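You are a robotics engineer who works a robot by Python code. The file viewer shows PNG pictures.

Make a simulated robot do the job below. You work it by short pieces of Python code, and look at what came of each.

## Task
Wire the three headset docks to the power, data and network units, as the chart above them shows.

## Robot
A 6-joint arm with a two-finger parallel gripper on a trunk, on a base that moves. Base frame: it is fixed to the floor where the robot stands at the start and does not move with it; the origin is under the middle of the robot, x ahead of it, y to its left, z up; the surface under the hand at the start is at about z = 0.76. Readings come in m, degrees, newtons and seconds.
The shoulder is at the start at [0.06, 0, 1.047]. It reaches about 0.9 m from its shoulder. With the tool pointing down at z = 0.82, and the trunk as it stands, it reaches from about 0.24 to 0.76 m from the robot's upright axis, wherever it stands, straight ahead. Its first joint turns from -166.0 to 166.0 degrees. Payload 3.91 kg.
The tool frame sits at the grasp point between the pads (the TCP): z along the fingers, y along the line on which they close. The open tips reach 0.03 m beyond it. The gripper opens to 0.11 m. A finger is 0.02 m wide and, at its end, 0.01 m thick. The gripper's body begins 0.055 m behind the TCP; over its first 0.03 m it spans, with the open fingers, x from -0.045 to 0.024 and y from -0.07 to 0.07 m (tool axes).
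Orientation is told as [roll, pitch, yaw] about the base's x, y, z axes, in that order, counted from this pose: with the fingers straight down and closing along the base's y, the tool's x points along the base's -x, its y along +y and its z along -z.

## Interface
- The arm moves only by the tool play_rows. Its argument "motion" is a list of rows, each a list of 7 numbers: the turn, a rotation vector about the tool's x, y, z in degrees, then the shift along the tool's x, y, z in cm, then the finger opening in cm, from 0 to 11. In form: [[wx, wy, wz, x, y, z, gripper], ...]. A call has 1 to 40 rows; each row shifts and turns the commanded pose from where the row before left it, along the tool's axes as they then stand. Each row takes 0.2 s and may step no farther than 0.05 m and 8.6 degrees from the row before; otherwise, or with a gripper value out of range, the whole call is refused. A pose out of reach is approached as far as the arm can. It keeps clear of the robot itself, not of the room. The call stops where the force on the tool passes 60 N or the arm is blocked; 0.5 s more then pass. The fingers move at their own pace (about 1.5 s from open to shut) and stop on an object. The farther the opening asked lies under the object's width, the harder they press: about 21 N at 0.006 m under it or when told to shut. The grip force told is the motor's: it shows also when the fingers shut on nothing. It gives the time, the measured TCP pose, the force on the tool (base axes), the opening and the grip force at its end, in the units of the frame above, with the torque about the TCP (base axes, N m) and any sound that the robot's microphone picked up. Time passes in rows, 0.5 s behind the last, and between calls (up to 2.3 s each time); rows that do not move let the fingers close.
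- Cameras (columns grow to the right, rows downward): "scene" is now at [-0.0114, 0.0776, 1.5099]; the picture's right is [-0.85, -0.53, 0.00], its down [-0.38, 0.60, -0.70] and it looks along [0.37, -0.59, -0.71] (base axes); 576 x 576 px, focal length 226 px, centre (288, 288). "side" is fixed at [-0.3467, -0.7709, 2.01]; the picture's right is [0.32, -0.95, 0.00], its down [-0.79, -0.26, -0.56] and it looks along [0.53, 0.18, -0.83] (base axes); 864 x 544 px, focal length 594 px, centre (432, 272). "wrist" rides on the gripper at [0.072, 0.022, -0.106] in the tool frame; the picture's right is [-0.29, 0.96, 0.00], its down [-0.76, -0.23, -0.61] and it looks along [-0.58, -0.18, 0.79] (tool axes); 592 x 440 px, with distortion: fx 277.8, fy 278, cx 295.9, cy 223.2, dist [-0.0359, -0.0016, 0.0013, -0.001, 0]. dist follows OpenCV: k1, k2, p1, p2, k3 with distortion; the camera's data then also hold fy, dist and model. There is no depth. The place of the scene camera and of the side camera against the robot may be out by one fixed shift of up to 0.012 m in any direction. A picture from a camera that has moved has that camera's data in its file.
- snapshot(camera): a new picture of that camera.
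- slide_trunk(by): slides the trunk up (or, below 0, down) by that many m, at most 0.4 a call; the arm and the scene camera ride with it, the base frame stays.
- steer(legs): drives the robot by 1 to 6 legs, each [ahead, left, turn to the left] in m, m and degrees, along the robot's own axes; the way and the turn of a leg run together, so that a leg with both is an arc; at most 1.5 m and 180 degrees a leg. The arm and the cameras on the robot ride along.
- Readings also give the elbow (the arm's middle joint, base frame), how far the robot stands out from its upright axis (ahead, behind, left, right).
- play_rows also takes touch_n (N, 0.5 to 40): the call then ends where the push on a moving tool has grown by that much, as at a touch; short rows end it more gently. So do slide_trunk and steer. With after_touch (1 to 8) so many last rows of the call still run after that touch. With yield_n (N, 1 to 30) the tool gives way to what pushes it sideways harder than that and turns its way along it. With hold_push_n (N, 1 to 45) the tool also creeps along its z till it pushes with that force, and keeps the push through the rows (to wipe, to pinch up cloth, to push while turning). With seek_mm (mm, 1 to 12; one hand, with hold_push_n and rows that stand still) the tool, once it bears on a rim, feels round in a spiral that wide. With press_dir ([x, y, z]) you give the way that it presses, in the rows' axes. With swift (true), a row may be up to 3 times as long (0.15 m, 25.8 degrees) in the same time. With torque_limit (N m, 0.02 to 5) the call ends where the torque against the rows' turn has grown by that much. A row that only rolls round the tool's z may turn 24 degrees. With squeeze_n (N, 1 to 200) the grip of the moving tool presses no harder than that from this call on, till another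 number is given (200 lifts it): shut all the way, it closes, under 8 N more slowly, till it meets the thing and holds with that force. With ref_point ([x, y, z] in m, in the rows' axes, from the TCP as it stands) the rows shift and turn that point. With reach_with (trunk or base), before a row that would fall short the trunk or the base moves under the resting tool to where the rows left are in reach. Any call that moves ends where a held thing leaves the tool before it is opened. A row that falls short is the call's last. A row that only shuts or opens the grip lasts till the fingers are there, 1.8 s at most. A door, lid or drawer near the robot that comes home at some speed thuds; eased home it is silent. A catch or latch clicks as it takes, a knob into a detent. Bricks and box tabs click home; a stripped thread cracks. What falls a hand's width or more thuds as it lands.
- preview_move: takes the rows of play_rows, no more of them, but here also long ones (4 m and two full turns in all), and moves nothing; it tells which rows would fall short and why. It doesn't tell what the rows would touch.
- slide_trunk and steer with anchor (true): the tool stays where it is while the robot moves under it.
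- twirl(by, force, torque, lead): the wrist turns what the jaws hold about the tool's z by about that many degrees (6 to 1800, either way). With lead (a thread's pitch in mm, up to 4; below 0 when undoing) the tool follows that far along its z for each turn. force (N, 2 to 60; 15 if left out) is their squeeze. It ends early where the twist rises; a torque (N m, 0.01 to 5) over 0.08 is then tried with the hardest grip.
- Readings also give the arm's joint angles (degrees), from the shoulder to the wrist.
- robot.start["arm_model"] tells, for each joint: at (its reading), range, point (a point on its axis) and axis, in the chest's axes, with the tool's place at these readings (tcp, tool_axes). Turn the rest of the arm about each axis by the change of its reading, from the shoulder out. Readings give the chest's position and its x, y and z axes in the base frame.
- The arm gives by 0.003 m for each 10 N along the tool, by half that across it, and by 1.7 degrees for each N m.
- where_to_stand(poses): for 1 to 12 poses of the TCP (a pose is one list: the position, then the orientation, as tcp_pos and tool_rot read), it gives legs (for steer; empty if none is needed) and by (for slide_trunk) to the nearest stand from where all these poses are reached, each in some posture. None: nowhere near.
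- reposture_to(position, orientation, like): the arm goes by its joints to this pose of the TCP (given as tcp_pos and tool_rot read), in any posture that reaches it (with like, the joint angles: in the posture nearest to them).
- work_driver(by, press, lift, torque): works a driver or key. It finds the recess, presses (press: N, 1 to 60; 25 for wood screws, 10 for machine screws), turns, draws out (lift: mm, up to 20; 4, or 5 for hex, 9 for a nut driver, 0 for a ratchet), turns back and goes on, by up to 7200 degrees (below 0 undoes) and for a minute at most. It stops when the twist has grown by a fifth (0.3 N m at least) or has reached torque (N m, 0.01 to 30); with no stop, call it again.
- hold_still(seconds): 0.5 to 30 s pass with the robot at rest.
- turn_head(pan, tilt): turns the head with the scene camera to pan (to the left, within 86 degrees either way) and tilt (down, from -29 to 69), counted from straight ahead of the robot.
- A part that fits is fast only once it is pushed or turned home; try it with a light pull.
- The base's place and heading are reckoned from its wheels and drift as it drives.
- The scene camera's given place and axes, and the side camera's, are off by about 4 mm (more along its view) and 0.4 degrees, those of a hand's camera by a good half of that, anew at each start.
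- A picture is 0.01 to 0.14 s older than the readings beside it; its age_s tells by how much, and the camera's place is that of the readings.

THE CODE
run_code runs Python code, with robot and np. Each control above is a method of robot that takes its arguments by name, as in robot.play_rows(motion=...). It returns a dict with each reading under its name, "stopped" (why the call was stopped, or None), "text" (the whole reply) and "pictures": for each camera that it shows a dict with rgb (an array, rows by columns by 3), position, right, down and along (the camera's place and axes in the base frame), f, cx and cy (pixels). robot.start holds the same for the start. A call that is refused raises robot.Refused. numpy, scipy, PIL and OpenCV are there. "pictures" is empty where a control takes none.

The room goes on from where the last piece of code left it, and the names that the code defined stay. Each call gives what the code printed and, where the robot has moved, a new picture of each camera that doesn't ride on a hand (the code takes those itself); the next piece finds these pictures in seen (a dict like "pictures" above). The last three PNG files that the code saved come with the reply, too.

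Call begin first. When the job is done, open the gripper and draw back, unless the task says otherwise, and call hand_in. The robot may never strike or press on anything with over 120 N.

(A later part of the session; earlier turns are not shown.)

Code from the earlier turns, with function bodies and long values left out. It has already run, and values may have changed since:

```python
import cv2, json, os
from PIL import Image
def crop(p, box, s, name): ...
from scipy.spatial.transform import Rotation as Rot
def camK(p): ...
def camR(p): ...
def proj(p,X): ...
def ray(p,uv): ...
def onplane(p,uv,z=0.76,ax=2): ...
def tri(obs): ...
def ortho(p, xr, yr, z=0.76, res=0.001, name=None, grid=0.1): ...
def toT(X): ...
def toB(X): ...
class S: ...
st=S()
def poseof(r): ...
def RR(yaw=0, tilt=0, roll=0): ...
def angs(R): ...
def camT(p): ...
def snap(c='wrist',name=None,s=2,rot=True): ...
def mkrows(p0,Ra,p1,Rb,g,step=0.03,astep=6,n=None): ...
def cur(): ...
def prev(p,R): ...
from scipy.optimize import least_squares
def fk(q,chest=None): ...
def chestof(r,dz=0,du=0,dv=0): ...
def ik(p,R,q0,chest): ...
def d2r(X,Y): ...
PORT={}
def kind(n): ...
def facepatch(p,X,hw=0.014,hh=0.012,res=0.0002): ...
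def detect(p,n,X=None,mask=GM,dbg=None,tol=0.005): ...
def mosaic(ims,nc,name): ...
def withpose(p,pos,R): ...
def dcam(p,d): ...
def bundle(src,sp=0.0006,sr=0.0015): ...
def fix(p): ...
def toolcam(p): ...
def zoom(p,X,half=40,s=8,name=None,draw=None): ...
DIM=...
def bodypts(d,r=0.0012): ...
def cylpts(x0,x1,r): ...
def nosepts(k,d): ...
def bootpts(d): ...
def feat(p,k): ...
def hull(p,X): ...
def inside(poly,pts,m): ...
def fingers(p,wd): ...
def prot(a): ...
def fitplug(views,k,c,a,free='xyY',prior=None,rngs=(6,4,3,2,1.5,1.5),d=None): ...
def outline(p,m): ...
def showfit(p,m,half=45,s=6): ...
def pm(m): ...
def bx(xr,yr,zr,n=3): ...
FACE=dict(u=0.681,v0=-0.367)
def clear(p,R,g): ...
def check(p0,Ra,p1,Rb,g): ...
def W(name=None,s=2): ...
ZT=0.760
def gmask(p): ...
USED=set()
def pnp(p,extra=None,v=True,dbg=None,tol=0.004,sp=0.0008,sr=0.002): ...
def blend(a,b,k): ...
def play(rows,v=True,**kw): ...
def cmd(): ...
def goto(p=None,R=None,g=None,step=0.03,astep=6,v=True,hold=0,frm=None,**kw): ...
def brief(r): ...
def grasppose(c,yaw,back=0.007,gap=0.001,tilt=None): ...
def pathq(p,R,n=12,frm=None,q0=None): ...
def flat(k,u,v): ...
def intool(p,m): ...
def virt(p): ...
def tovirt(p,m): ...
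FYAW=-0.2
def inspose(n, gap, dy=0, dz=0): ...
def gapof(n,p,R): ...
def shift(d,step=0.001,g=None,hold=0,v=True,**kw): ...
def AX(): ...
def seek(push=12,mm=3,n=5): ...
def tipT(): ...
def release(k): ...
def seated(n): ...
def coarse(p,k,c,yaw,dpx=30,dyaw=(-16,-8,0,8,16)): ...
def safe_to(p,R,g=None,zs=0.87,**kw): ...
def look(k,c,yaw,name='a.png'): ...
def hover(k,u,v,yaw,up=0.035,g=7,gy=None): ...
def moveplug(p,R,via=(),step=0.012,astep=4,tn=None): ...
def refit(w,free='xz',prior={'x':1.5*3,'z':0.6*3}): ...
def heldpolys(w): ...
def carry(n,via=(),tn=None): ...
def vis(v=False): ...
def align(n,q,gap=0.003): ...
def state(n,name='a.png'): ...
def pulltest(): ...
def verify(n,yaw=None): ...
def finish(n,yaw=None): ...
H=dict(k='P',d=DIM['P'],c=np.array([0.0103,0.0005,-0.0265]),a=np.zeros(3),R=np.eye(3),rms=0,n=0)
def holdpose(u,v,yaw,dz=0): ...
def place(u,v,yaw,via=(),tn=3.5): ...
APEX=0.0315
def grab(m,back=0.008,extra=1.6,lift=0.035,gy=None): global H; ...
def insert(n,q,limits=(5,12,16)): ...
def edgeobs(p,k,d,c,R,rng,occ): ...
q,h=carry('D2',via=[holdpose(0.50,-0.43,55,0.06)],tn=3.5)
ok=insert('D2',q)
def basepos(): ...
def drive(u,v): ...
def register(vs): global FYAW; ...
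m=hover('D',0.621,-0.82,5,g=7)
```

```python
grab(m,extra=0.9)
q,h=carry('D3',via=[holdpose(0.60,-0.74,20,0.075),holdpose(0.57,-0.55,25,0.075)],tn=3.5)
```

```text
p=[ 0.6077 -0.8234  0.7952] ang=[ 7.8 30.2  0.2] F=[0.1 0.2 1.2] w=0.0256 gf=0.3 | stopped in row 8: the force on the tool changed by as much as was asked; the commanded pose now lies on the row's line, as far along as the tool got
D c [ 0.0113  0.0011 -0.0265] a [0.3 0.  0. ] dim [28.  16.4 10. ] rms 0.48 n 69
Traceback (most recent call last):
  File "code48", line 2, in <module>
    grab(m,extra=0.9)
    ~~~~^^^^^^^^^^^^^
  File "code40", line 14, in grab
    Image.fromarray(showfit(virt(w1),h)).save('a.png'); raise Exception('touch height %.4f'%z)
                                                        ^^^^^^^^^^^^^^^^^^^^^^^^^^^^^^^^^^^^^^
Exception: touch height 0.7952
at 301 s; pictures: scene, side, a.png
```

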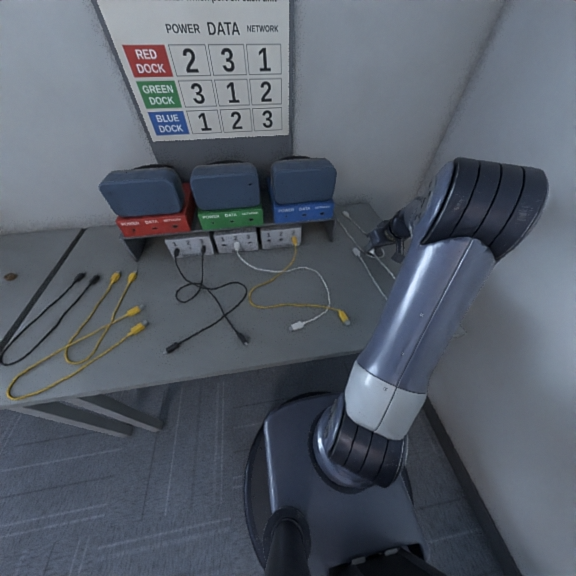

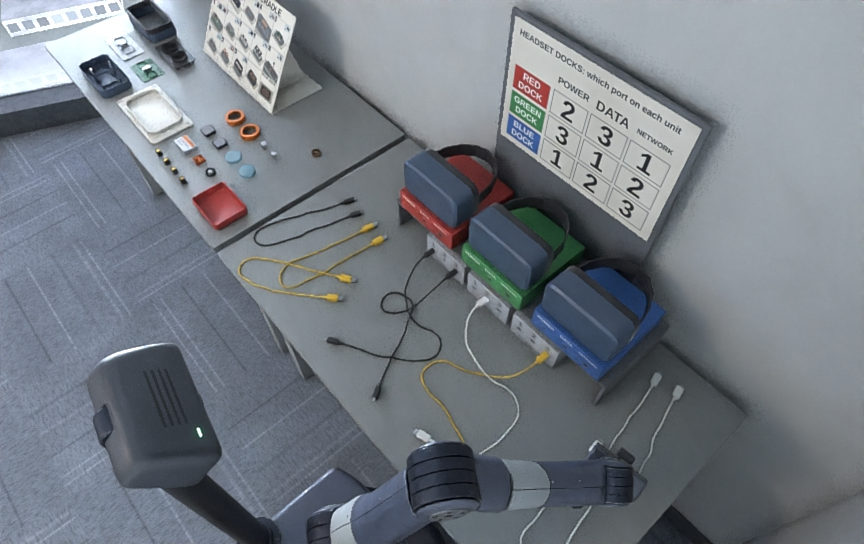

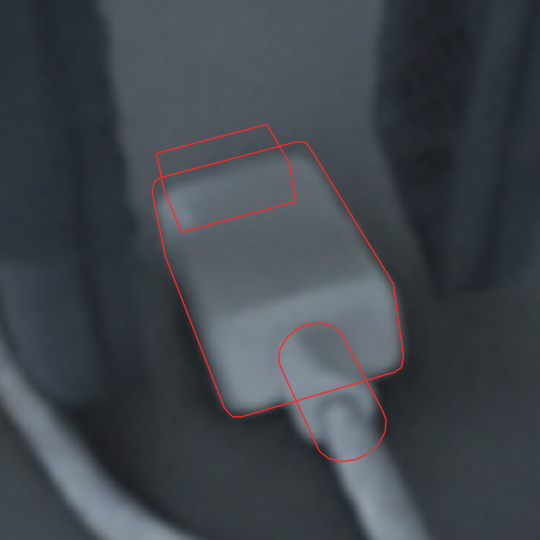

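```python
def down_and_close(k,c_guess,lift=0.035):
    global H
    gp,gR=cmd(); gp=gp.copy(); gp[2]=ZT+0.031
    r=goto(gp-[0,0,0.004],gR,step=0.001,touch_n=2.5,v=False)
    w1=W(); z=w1['tcp'][2]; c=np.array([c_guess[0],c_guess[1],-APEX+DIM[k]['H']/2])
    h=fitplug([virt(w1)],k,c,[0,0,0],'xyY',rngs=(5,3,2,1.5,1.5)); pm(h)
    if not r['stopped'] or z>ZT+APEX+0.0022:
        Image.fromarray(showfit(virt(w1),h)).save('a.png'); raise Exception('touch height %.4f'%z)
    play([[0,0,0,0,0,0,0]]*3); w2=W()
    H=dict(h); H['c']=np.array([h['c'][0],0.0005,h['c'][2]]); H['a']=np.zeros(3); H['R']=np.eye(3)
    goto(gp+[0,0,lift],gR,step=0.008,hold=1,v=False); w3=W('b.png'); h3=refit(w3)
    mosaic([showfit(virt(w1),h),showfit(virt(w2),H),showfit(virt(w3),H)],3,'c.png'); print('z %.4f'%z)
    assert abs(st.r['gripper_width']-DIM[k]['W'])<0.0015
shift([0,0,0.002],v=False); shift([0.0005,-0.004,0],v=False)
down_and_close('D',[0.015,0.004])
```

```text
p=[ 0.6104 -0.8269  0.7908] ang=[ 7.9 30.2  0.1] F=[0.1 0.6 1.7] w=0.0253 gf=0.1 | stopped in row 8: the force on the tool changed by as much as was asked; the commanded pose now lies on the row's line, as far along as the tool got
D c [ 0.0144  0.0042 -0.0265] a [0.6 0.  0. ] dim [28.  16.4 10. ] rms 0.36 n 41
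p=[ 0.6091 -0.8272  0.7917] ang=[ 7.7 30.4  0. ] F=[ 0.3 -0.5  2. ] w=0.0160 gf=20.7 | mean force: [-0.35, -0.49, 1.41]
inhand [-0.   0.   0.4] D c [ 0.0144  0.0005 -0.0261] a [0. 0. 0.] dim [28.  16.4 10. ] rms 0.25 n 12
z 0.7908
at 308 s; pictures: scene, side, b.png, c.png
```

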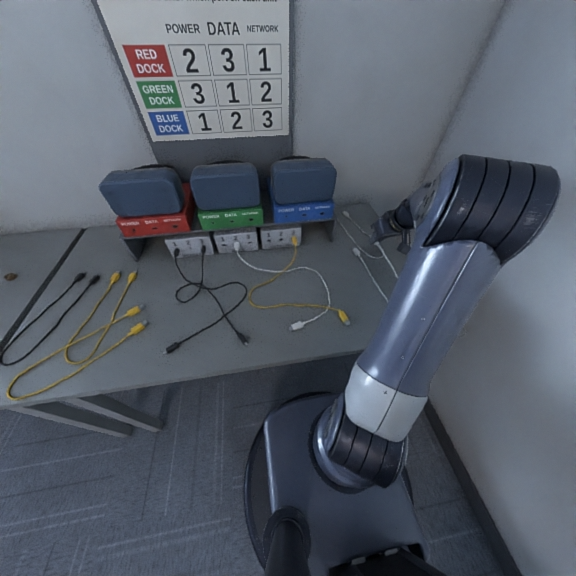

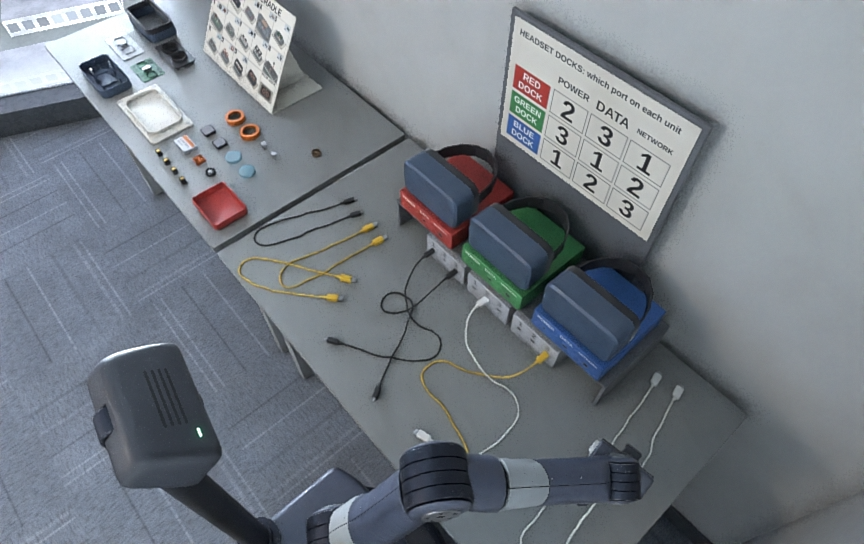

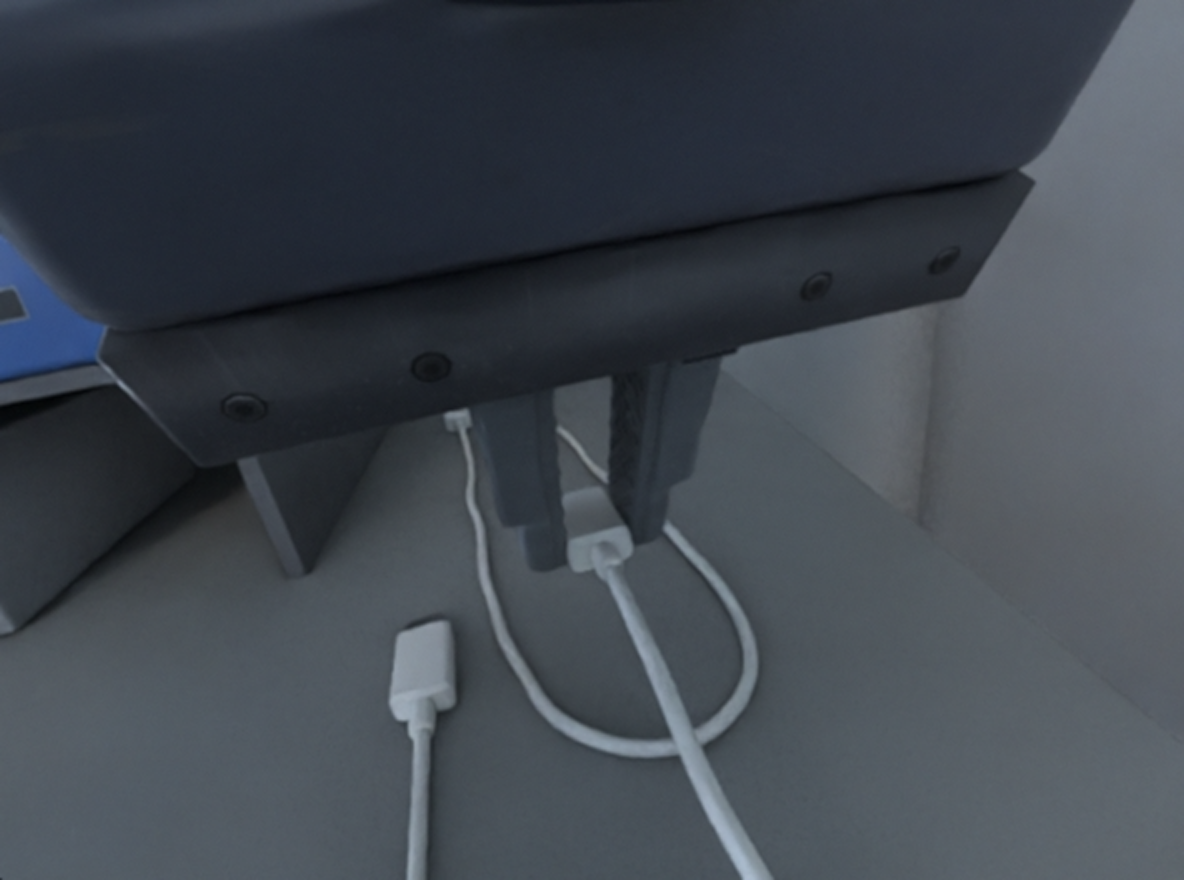

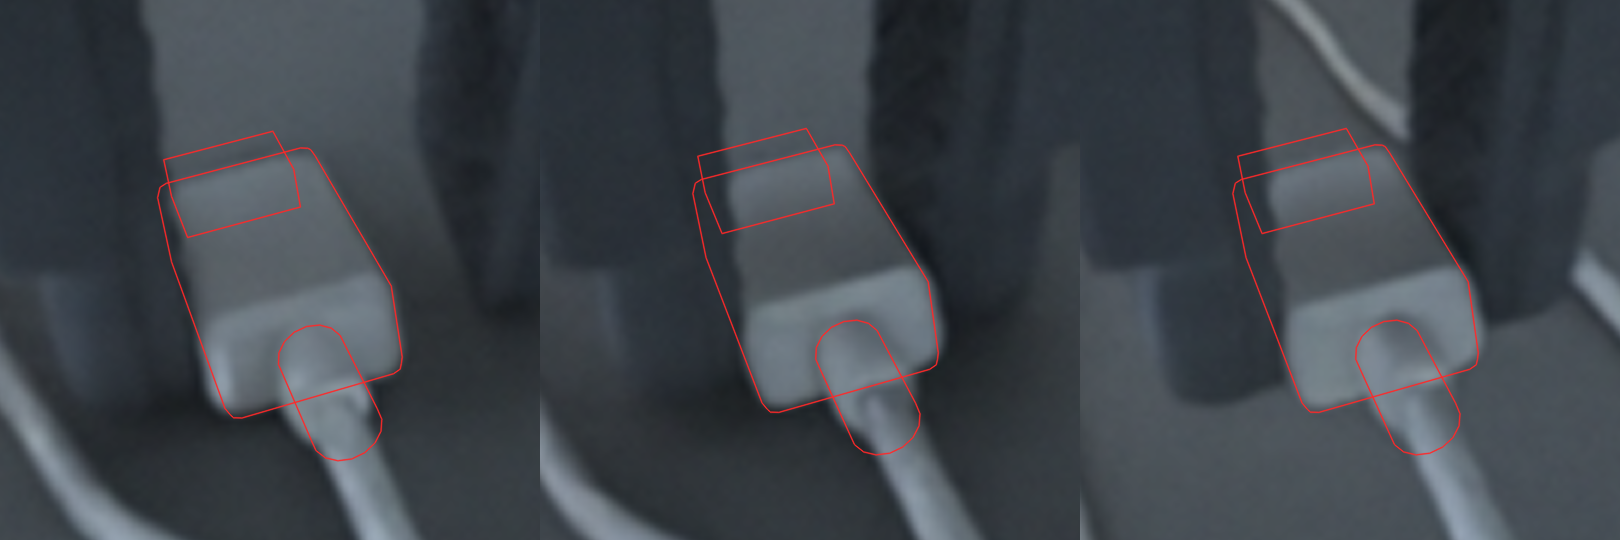

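```python
DIM['D'].update(L=0.027)
q,h=carry('D3',via=[holdpose(0.60,-0.74,20,0.075),holdpose(0.57,-0.55,25,0.075)],tn=3.5)
```

```text
p=[ 0.6293 -0.4024  0.8251] ang=[-0.  30.1  0. ] F=[-0.5 -1.7  0.8] w=0.0162 gf=20.4 | mean force: [0.18, -0.48, -0.25]
pnp D1 N1 N2 bN d [-0.6 -0.6 -0.2] [0.01 0.05 0.06] res 0.08
inhand [-0.8  0.   0.6] D c [ 0.0136  0.0005 -0.0259] a [0. 0. 0.] dim [27.  16.4 10. ] rms 0.21 n 12
at 329 s; pictures: scene, side, a.png, b.png
```

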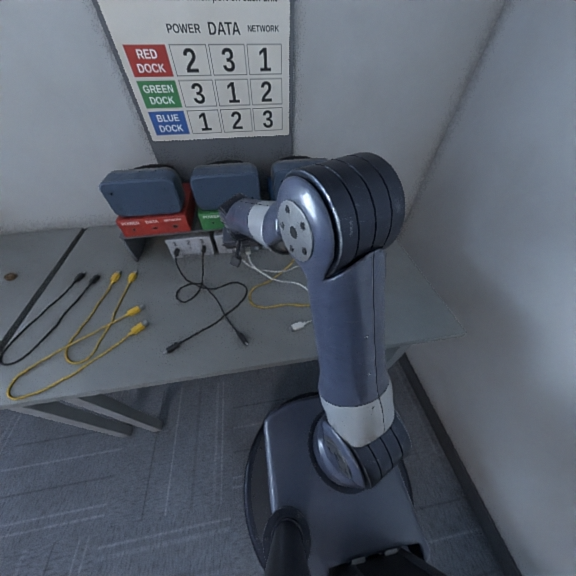

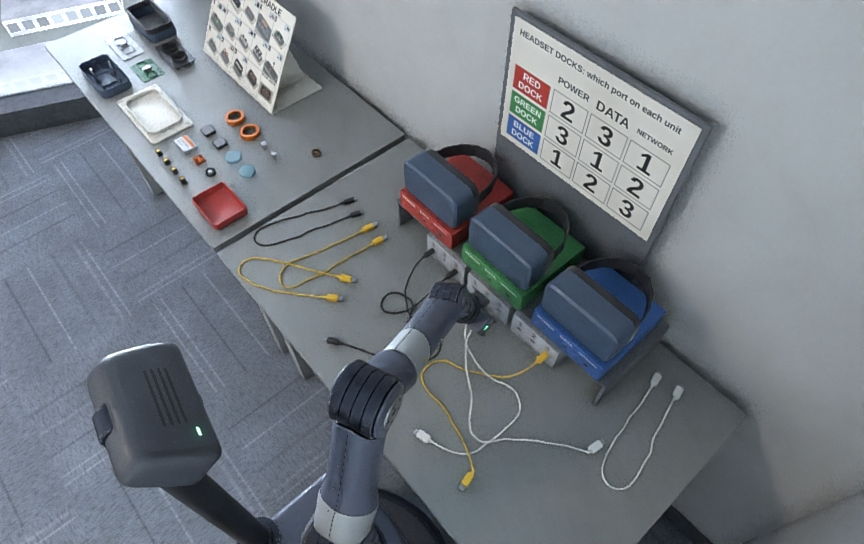

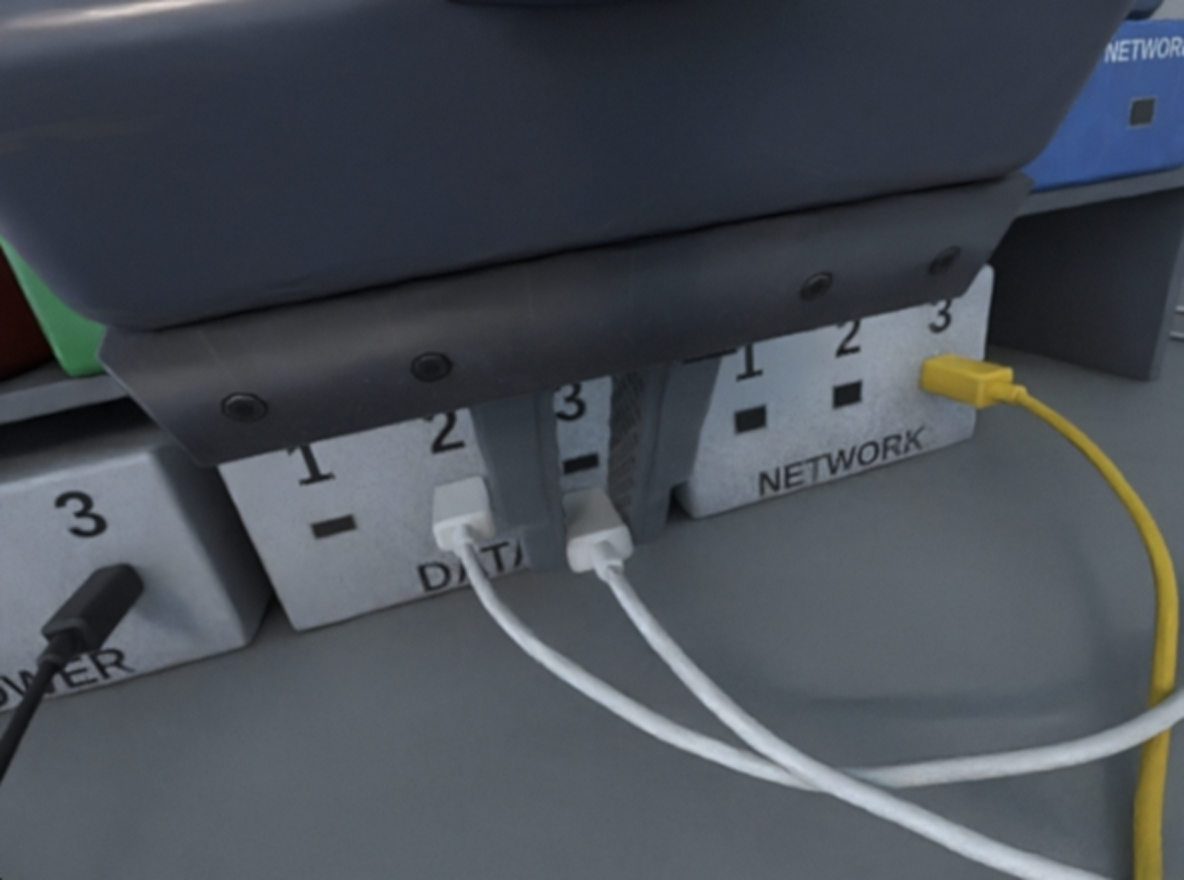

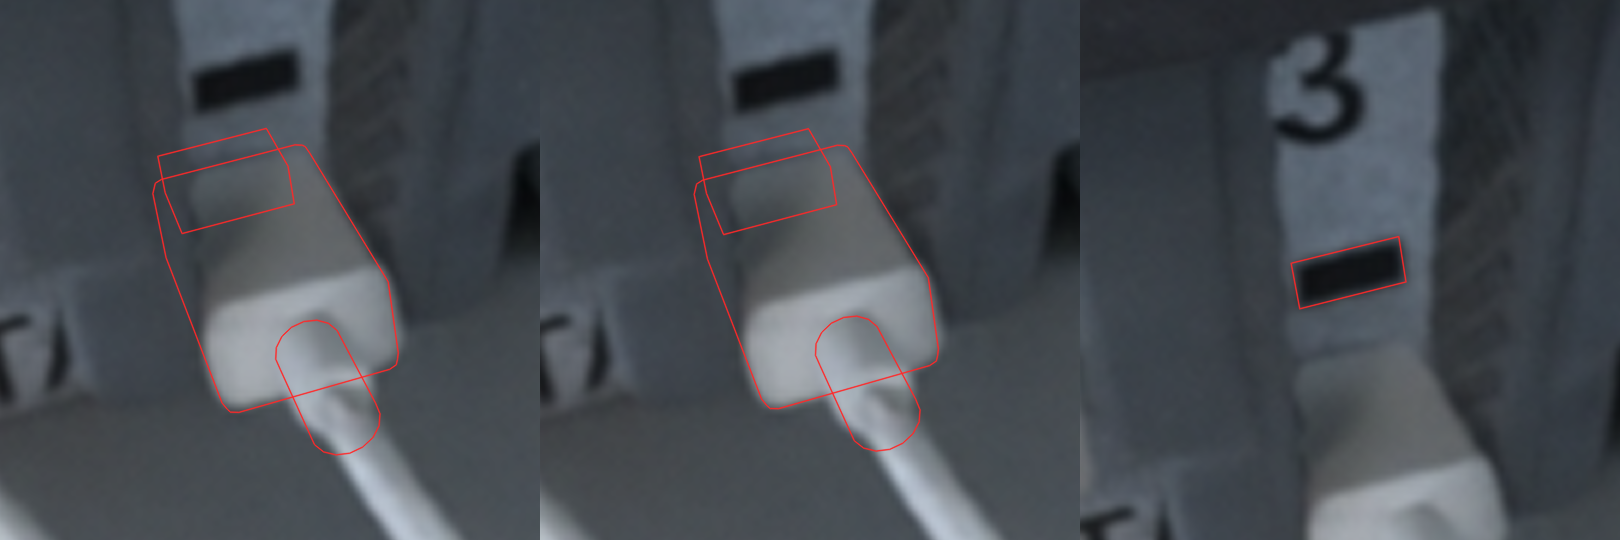

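```python
H['c']=np.array([0.0139,0.0005,-0.0265])
ok=insert('D3',q); print(ok)
```

```text
align [-3.   0.5  0.4] [ 0.1 30.   0. ] 3
align [-3.6  0.3 -0.3] [ 0.1 30.1  0. ] 3
p=[ 0.6492 -0.4099  0.825 ] ang=[-0.  29.8  0. ] F=[-1.3  1.  -1. ] w=0.0162 gf=21.1 | stopped in row 13: the force on the tool changed by as much as was asked; the commanded pose now lies on the row's line, as far along as the tool got
tip in port [4.2 0.  0.6] [ 0.1 29.8 -0. ]
p=[ 0.6562 -0.4096  0.8246] ang=[ 0.2 29.6 -0.3] F=[-2.9  0.8 -0.8] w=0.0162 gf=20.8 | heard: snap | stopped in row 15: the force on the tool changed by as much as was asked; the commanded pose now lies on the row's line, as far along as the tool got
tip in port [10.1  0.1  0.3] [ 0.3 29.5 -0.2]
tip in port [10.1  0.1  0.3] [ 0.3 29.5 -0.3]
True
at 338 s; pictures: scene, side, a.png, b.png
```

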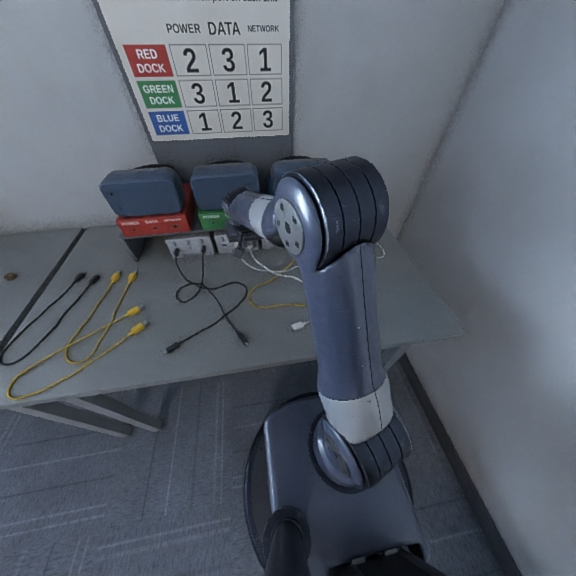

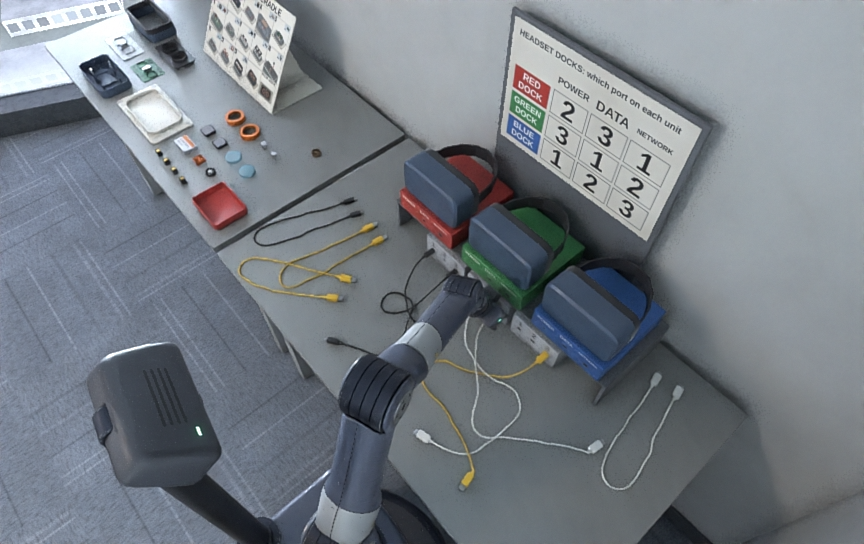

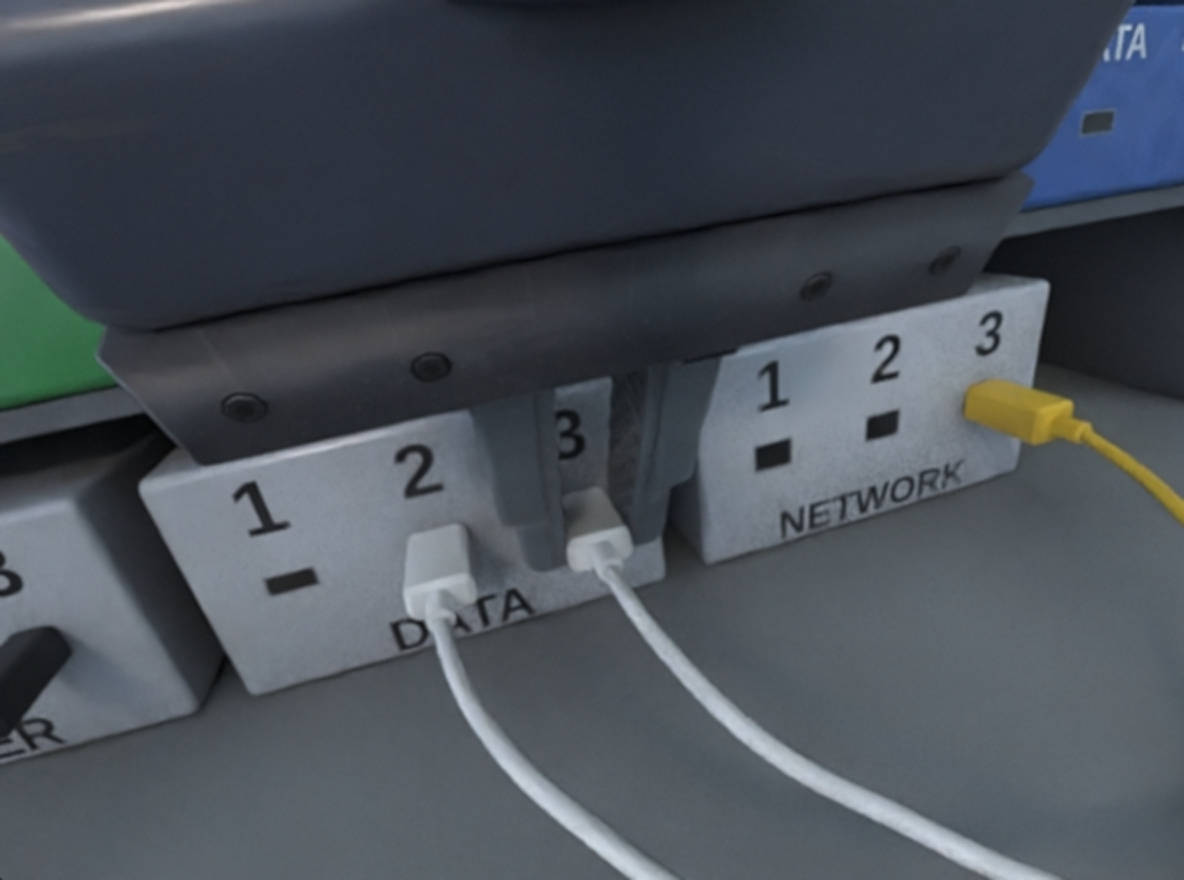

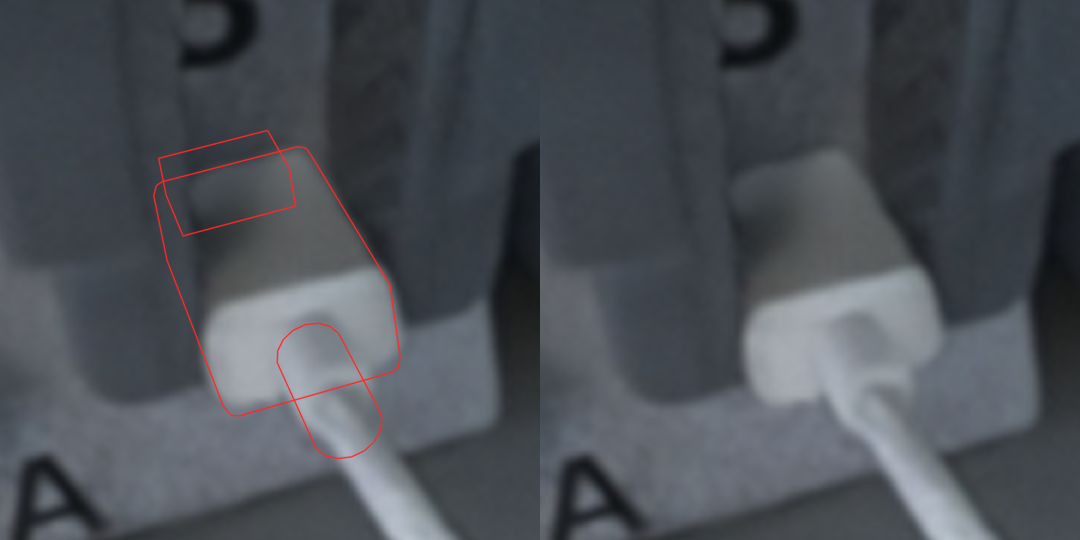

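```python
finish('D3'); os.replace('b.png','c.png')
R=RR(0,25); safe_to(np.array([0.60,-0.826,ZT+0.04])-R@[0.01,0,0.03],R,g=1.5); w=W('a.png')
ortho(w,(0.5,0.9),(-0.95,-0.68),z=0.762,res=0.0005,name='b.png',grid=0.05)
print(pathq(np.array([0.335,-0.872,ZT])-R@[0.01,0,0.03],R,6).round(0))
```

```text
p=[ 0.6562 -0.4096  0.8246] ang=[ 0.1 29.6 -0.3] F=[-1.2  0.7 -1.7] w=0.0162 gf=21.2 | stopped in row 3: the force on the tool changed by as much as was asked; the commanded pose now lies on the row's line, as far along as the tool got
pull: stopped True moved mm [-0.  0. -0.]
p=[ 0.6434 -0.4104  0.8591] ang=[ 0.1 29.9  0. ] F=[ 0.1 -1.  -1. ] w=0.0259 gf=0.0
pnp D1 N1 N2 gP d [-0.5 -0.9  0.2] [-0.1  -0.02  0.06] res 0.25
D3 off seat mm [-1.1  0.   1.6] pitch 4.0 53
[[ 37.  27.   0.  86.  19.  48. -46.   0.]
 [ 42.  23.   0.  93.  22.  47. -54.   0.]
 [ 49.  19.   0. 100.  25.  47. -63.   0.]
 [ 56.  16.   0. 105.  28.  47. -72.   0.]
 [ 65.  14.   0. 109.  30.  49. -82.   0.]]
at 351 s; pictures: scene, side, c.png, a.png, b.png
```

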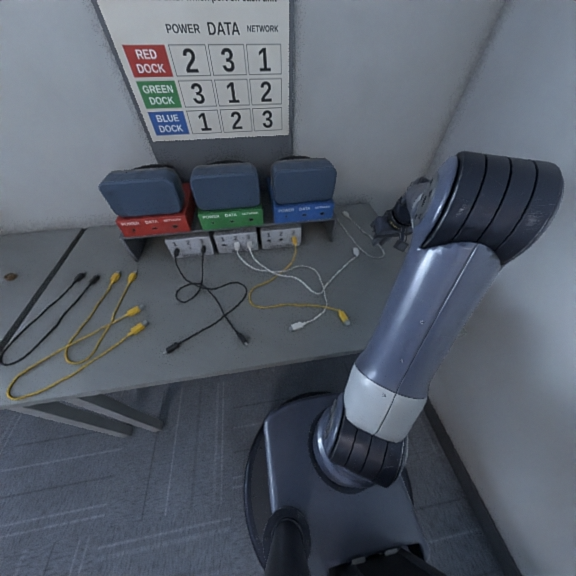

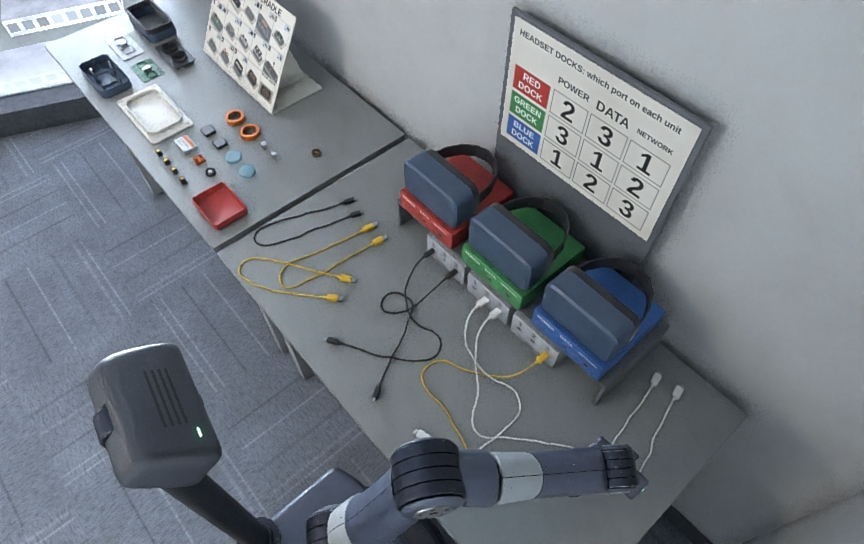

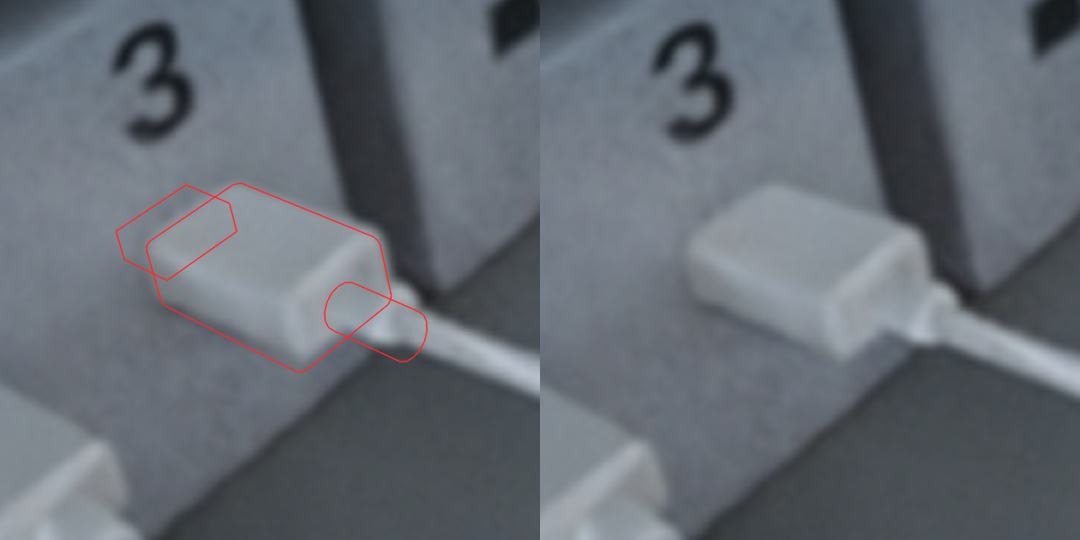

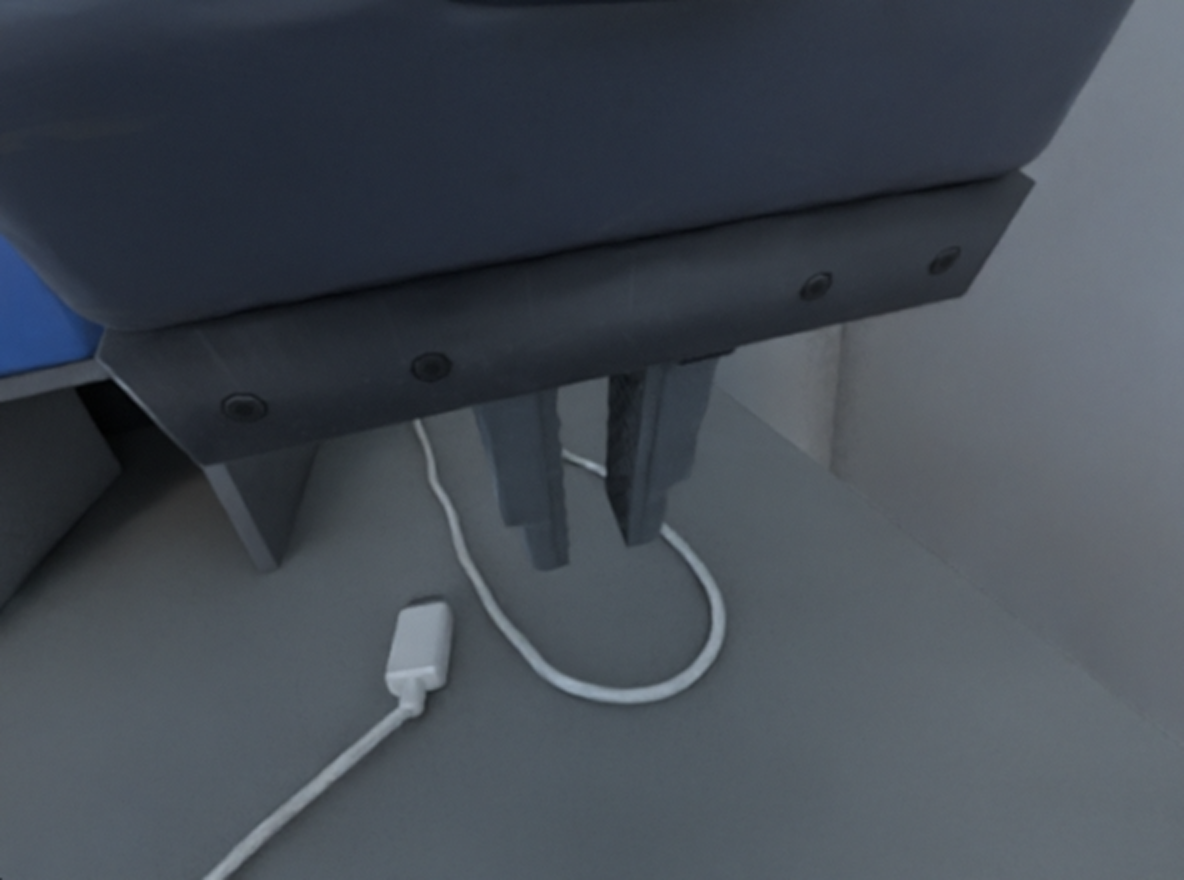

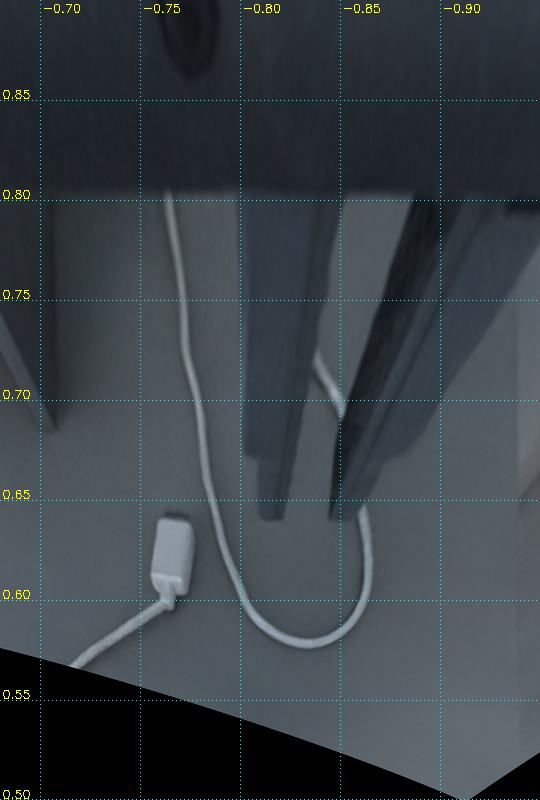

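```python
A=R@[0.01,0,0.03]
goto(np.array([0.607,-0.832,ZT+0.008])-A,R,step=0.008,v=False)
r=goto(np.array([0.607,-0.832,ZT-0.004])-A,R,step=0.001,touch_n=2.5); z=cur()[0][2]+0.0012
for u,v in [(0.58,-0.865),(0.52,-0.885),(0.335,-0.885)]:
    p=np.array([u,v,0])-A; p[2]=z; r=goto(p,R,step=0.008,touch_n=5)
    if r['stopped']: break
w=W('a.png')
```

```text
p=[ 0.6043 -0.8321  0.791 ] ang=[-0.2 25.1  0.2] F=[ 0.   0.  -0.4] w=0.0147 gf=0.1 | stopped in row 10: the force on the tool changed by as much as was asked; the commanded pose now lies on the row's line, as far along as the tool got
p=[ 0.5756 -0.8664  0.7937] ang=[ 0.5 24.9 -0.1] F=[-0.6  2.  -0.5] w=0.0147 gf=0.0
p=[ 0.5156 -0.8848  0.7921] ang=[-0.1 24.8 -0.2] F=[ 0.2 -0.5 -0.1] w=0.0147 gf=0.1
p=[ 0.3297 -0.8847  0.7923] ang=[-0.1 25.  -0.2] F=[ 0.6 -0.7  0.3] w=0.0147 gf=0.1
at 368 s; pictures: scene, side, a.png
```

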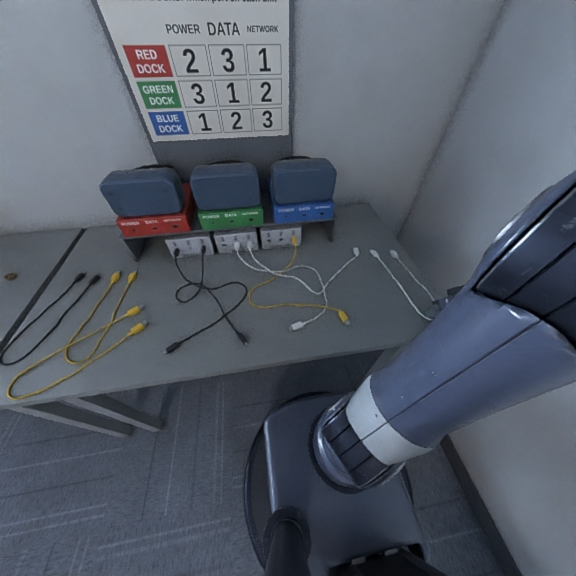

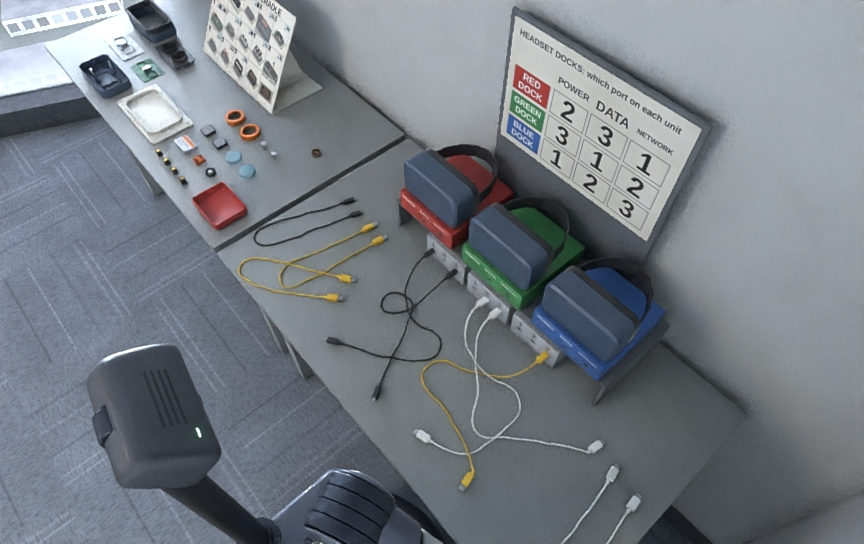

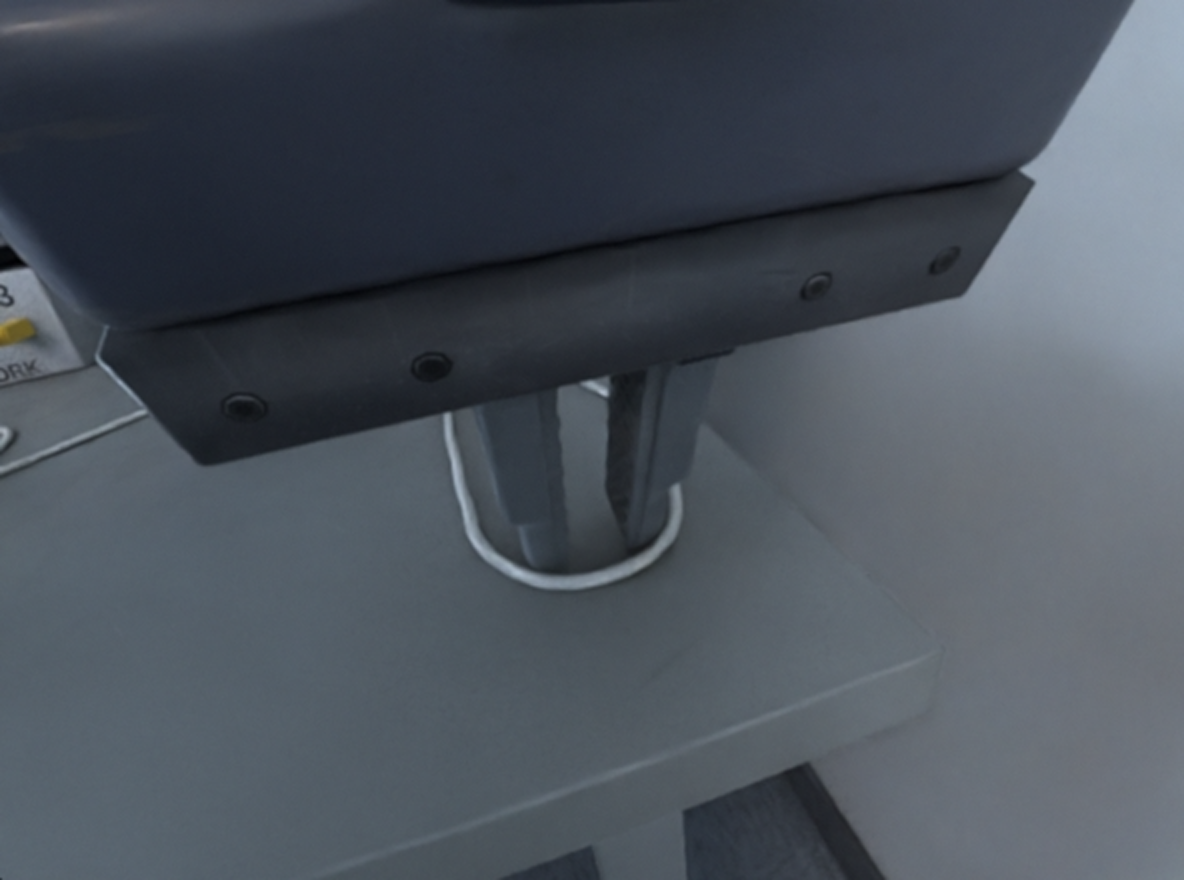

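```python
shift([0.02,0,0.002],step=0.005,v=False); shift([0.01,0,0.06],step=0.015,v=False)
sd=snap('side')
def sidept(x,y): return onplane(sd,(x,y),0.765)[:2]+[0.010,0.003]
a=sidept(613,472); print(a,sidept(634,503))
m=hover('D',*a,8)
```

```text
[ 0.6036 -0.8262] [ 0.5868 -0.8929]
D c [ 0.6    -0.8271  0.765 ] a [12.3  0.   0. ] dim [27.  16.4 10. ] rms 0.31 n 71
at 376 s; pictures: scene, side, a.png, b.png
```

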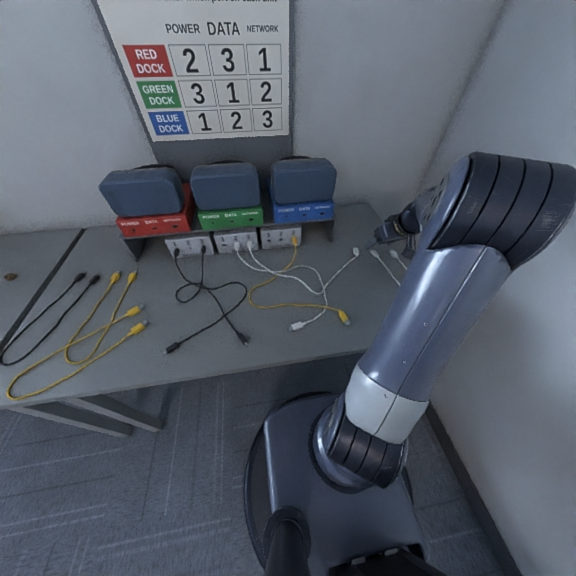

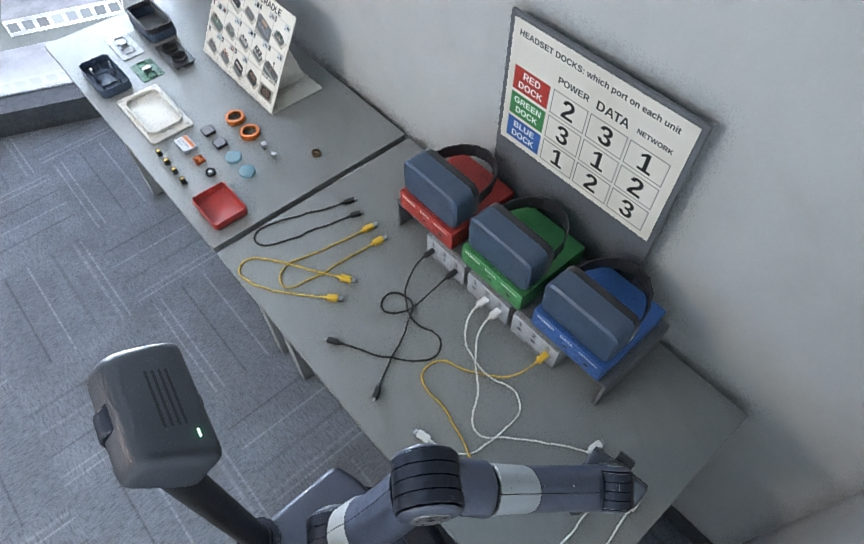

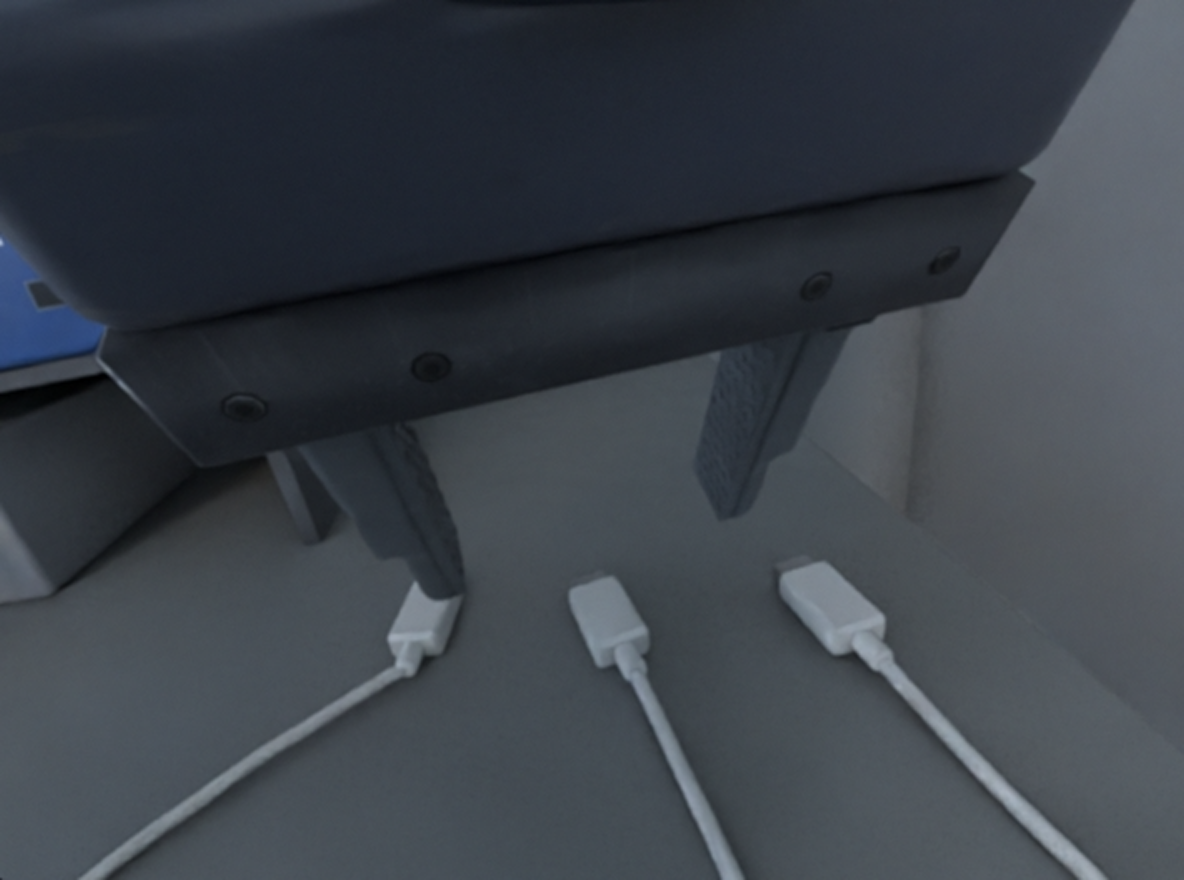

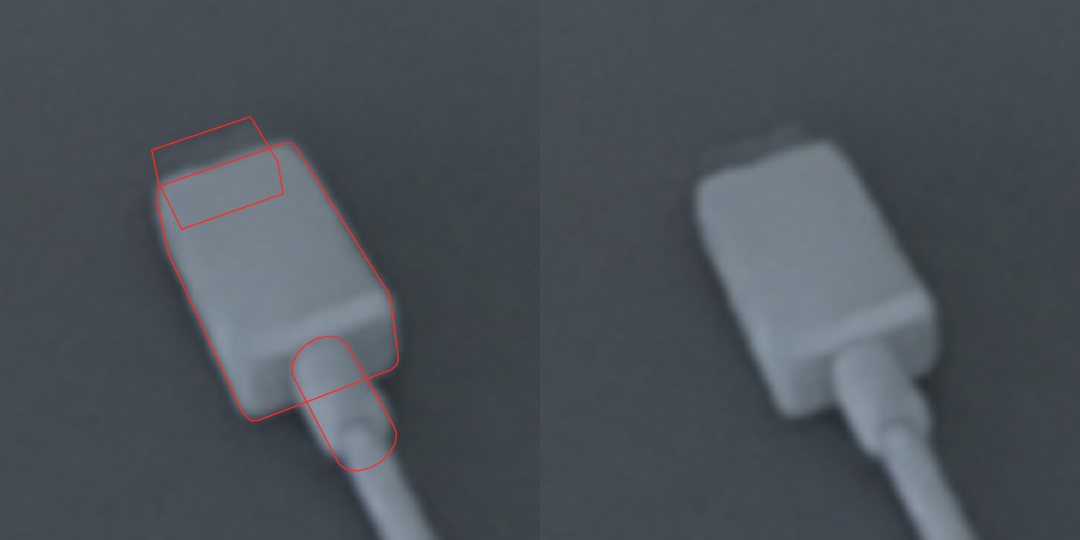

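```python
DIM['D'].update(L=0.0278)
def pulltest():
    shift(-AX()*0.004,step=0.0005,touch_n=2,v=False)
    a=vis(); r=shift(-AX()*0.004,step=0.0005,touch_n=3,v=False); b=vis()
    print('pull: stopped',bool(r['stopped']),'moved mm',((b['tcp']-a['tcp'])*1000).round(1),'F',toT(r['force']).round(1)); return bool(r['stopped'])
grab(m,back=0.009)
q,h=carry('D1',via=[holdpose(0.58,-0.72,25,0.08),holdpose(0.54,-0.48,30,0.08),holdpose(0.56,-0.33,15,0.07)],tn=3.5)
```

```text
p=[ 0.5855 -0.8296  0.7906] ang=[12. 30.  0.] F=[0.8 0.1 1.2] w=0.0325 gf=0.1 | stopped in row 10: the force on the tool changed by as much as was asked; the commanded pose now lies on the row's line, as far along as the tool got
D c [ 0.016  -0.0004 -0.0265] a [0.7 0.  0. ] dim [27.8 16.4 10. ] rms 0.30 n 68
p=[ 0.5853 -0.8297  0.7906] ang=[12.4 30.1  0. ] F=[-1.2 -0.1  2.1] w=0.0159 gf=21.0 | mean force: [-0.18, 0.15, 1.84]
inhand [ 1.4  0.  -0.4] D c [ 0.0174  0.0005 -0.0269] a [0. 0. 0.] dim [27.8 16.4 10. ] rms 0.17 n 12
z 0.7907
p=[ 0.6273 -0.3184  0.8237] ang=[ 0.3 30.  -0.2] F=[0.4 0.2 0.3] w=0.0159 gf=20.7 | mean force: [-0.26, 0.04, -0.2]
pnp P2 N1 N2 bP d [-0.2 -0.5  0.1] [ 0.03 -0.07  0.01] res 0.11
inhand [ 1.2  0.  -0.2] D c [ 0.0171  0.0005 -0.0267] a [0. 0. 0.] dim [27.8 16.4 10. ] rms 0.10 n 12
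at 410 s; pictures: scene, side, c.png, a.png, b.png
```

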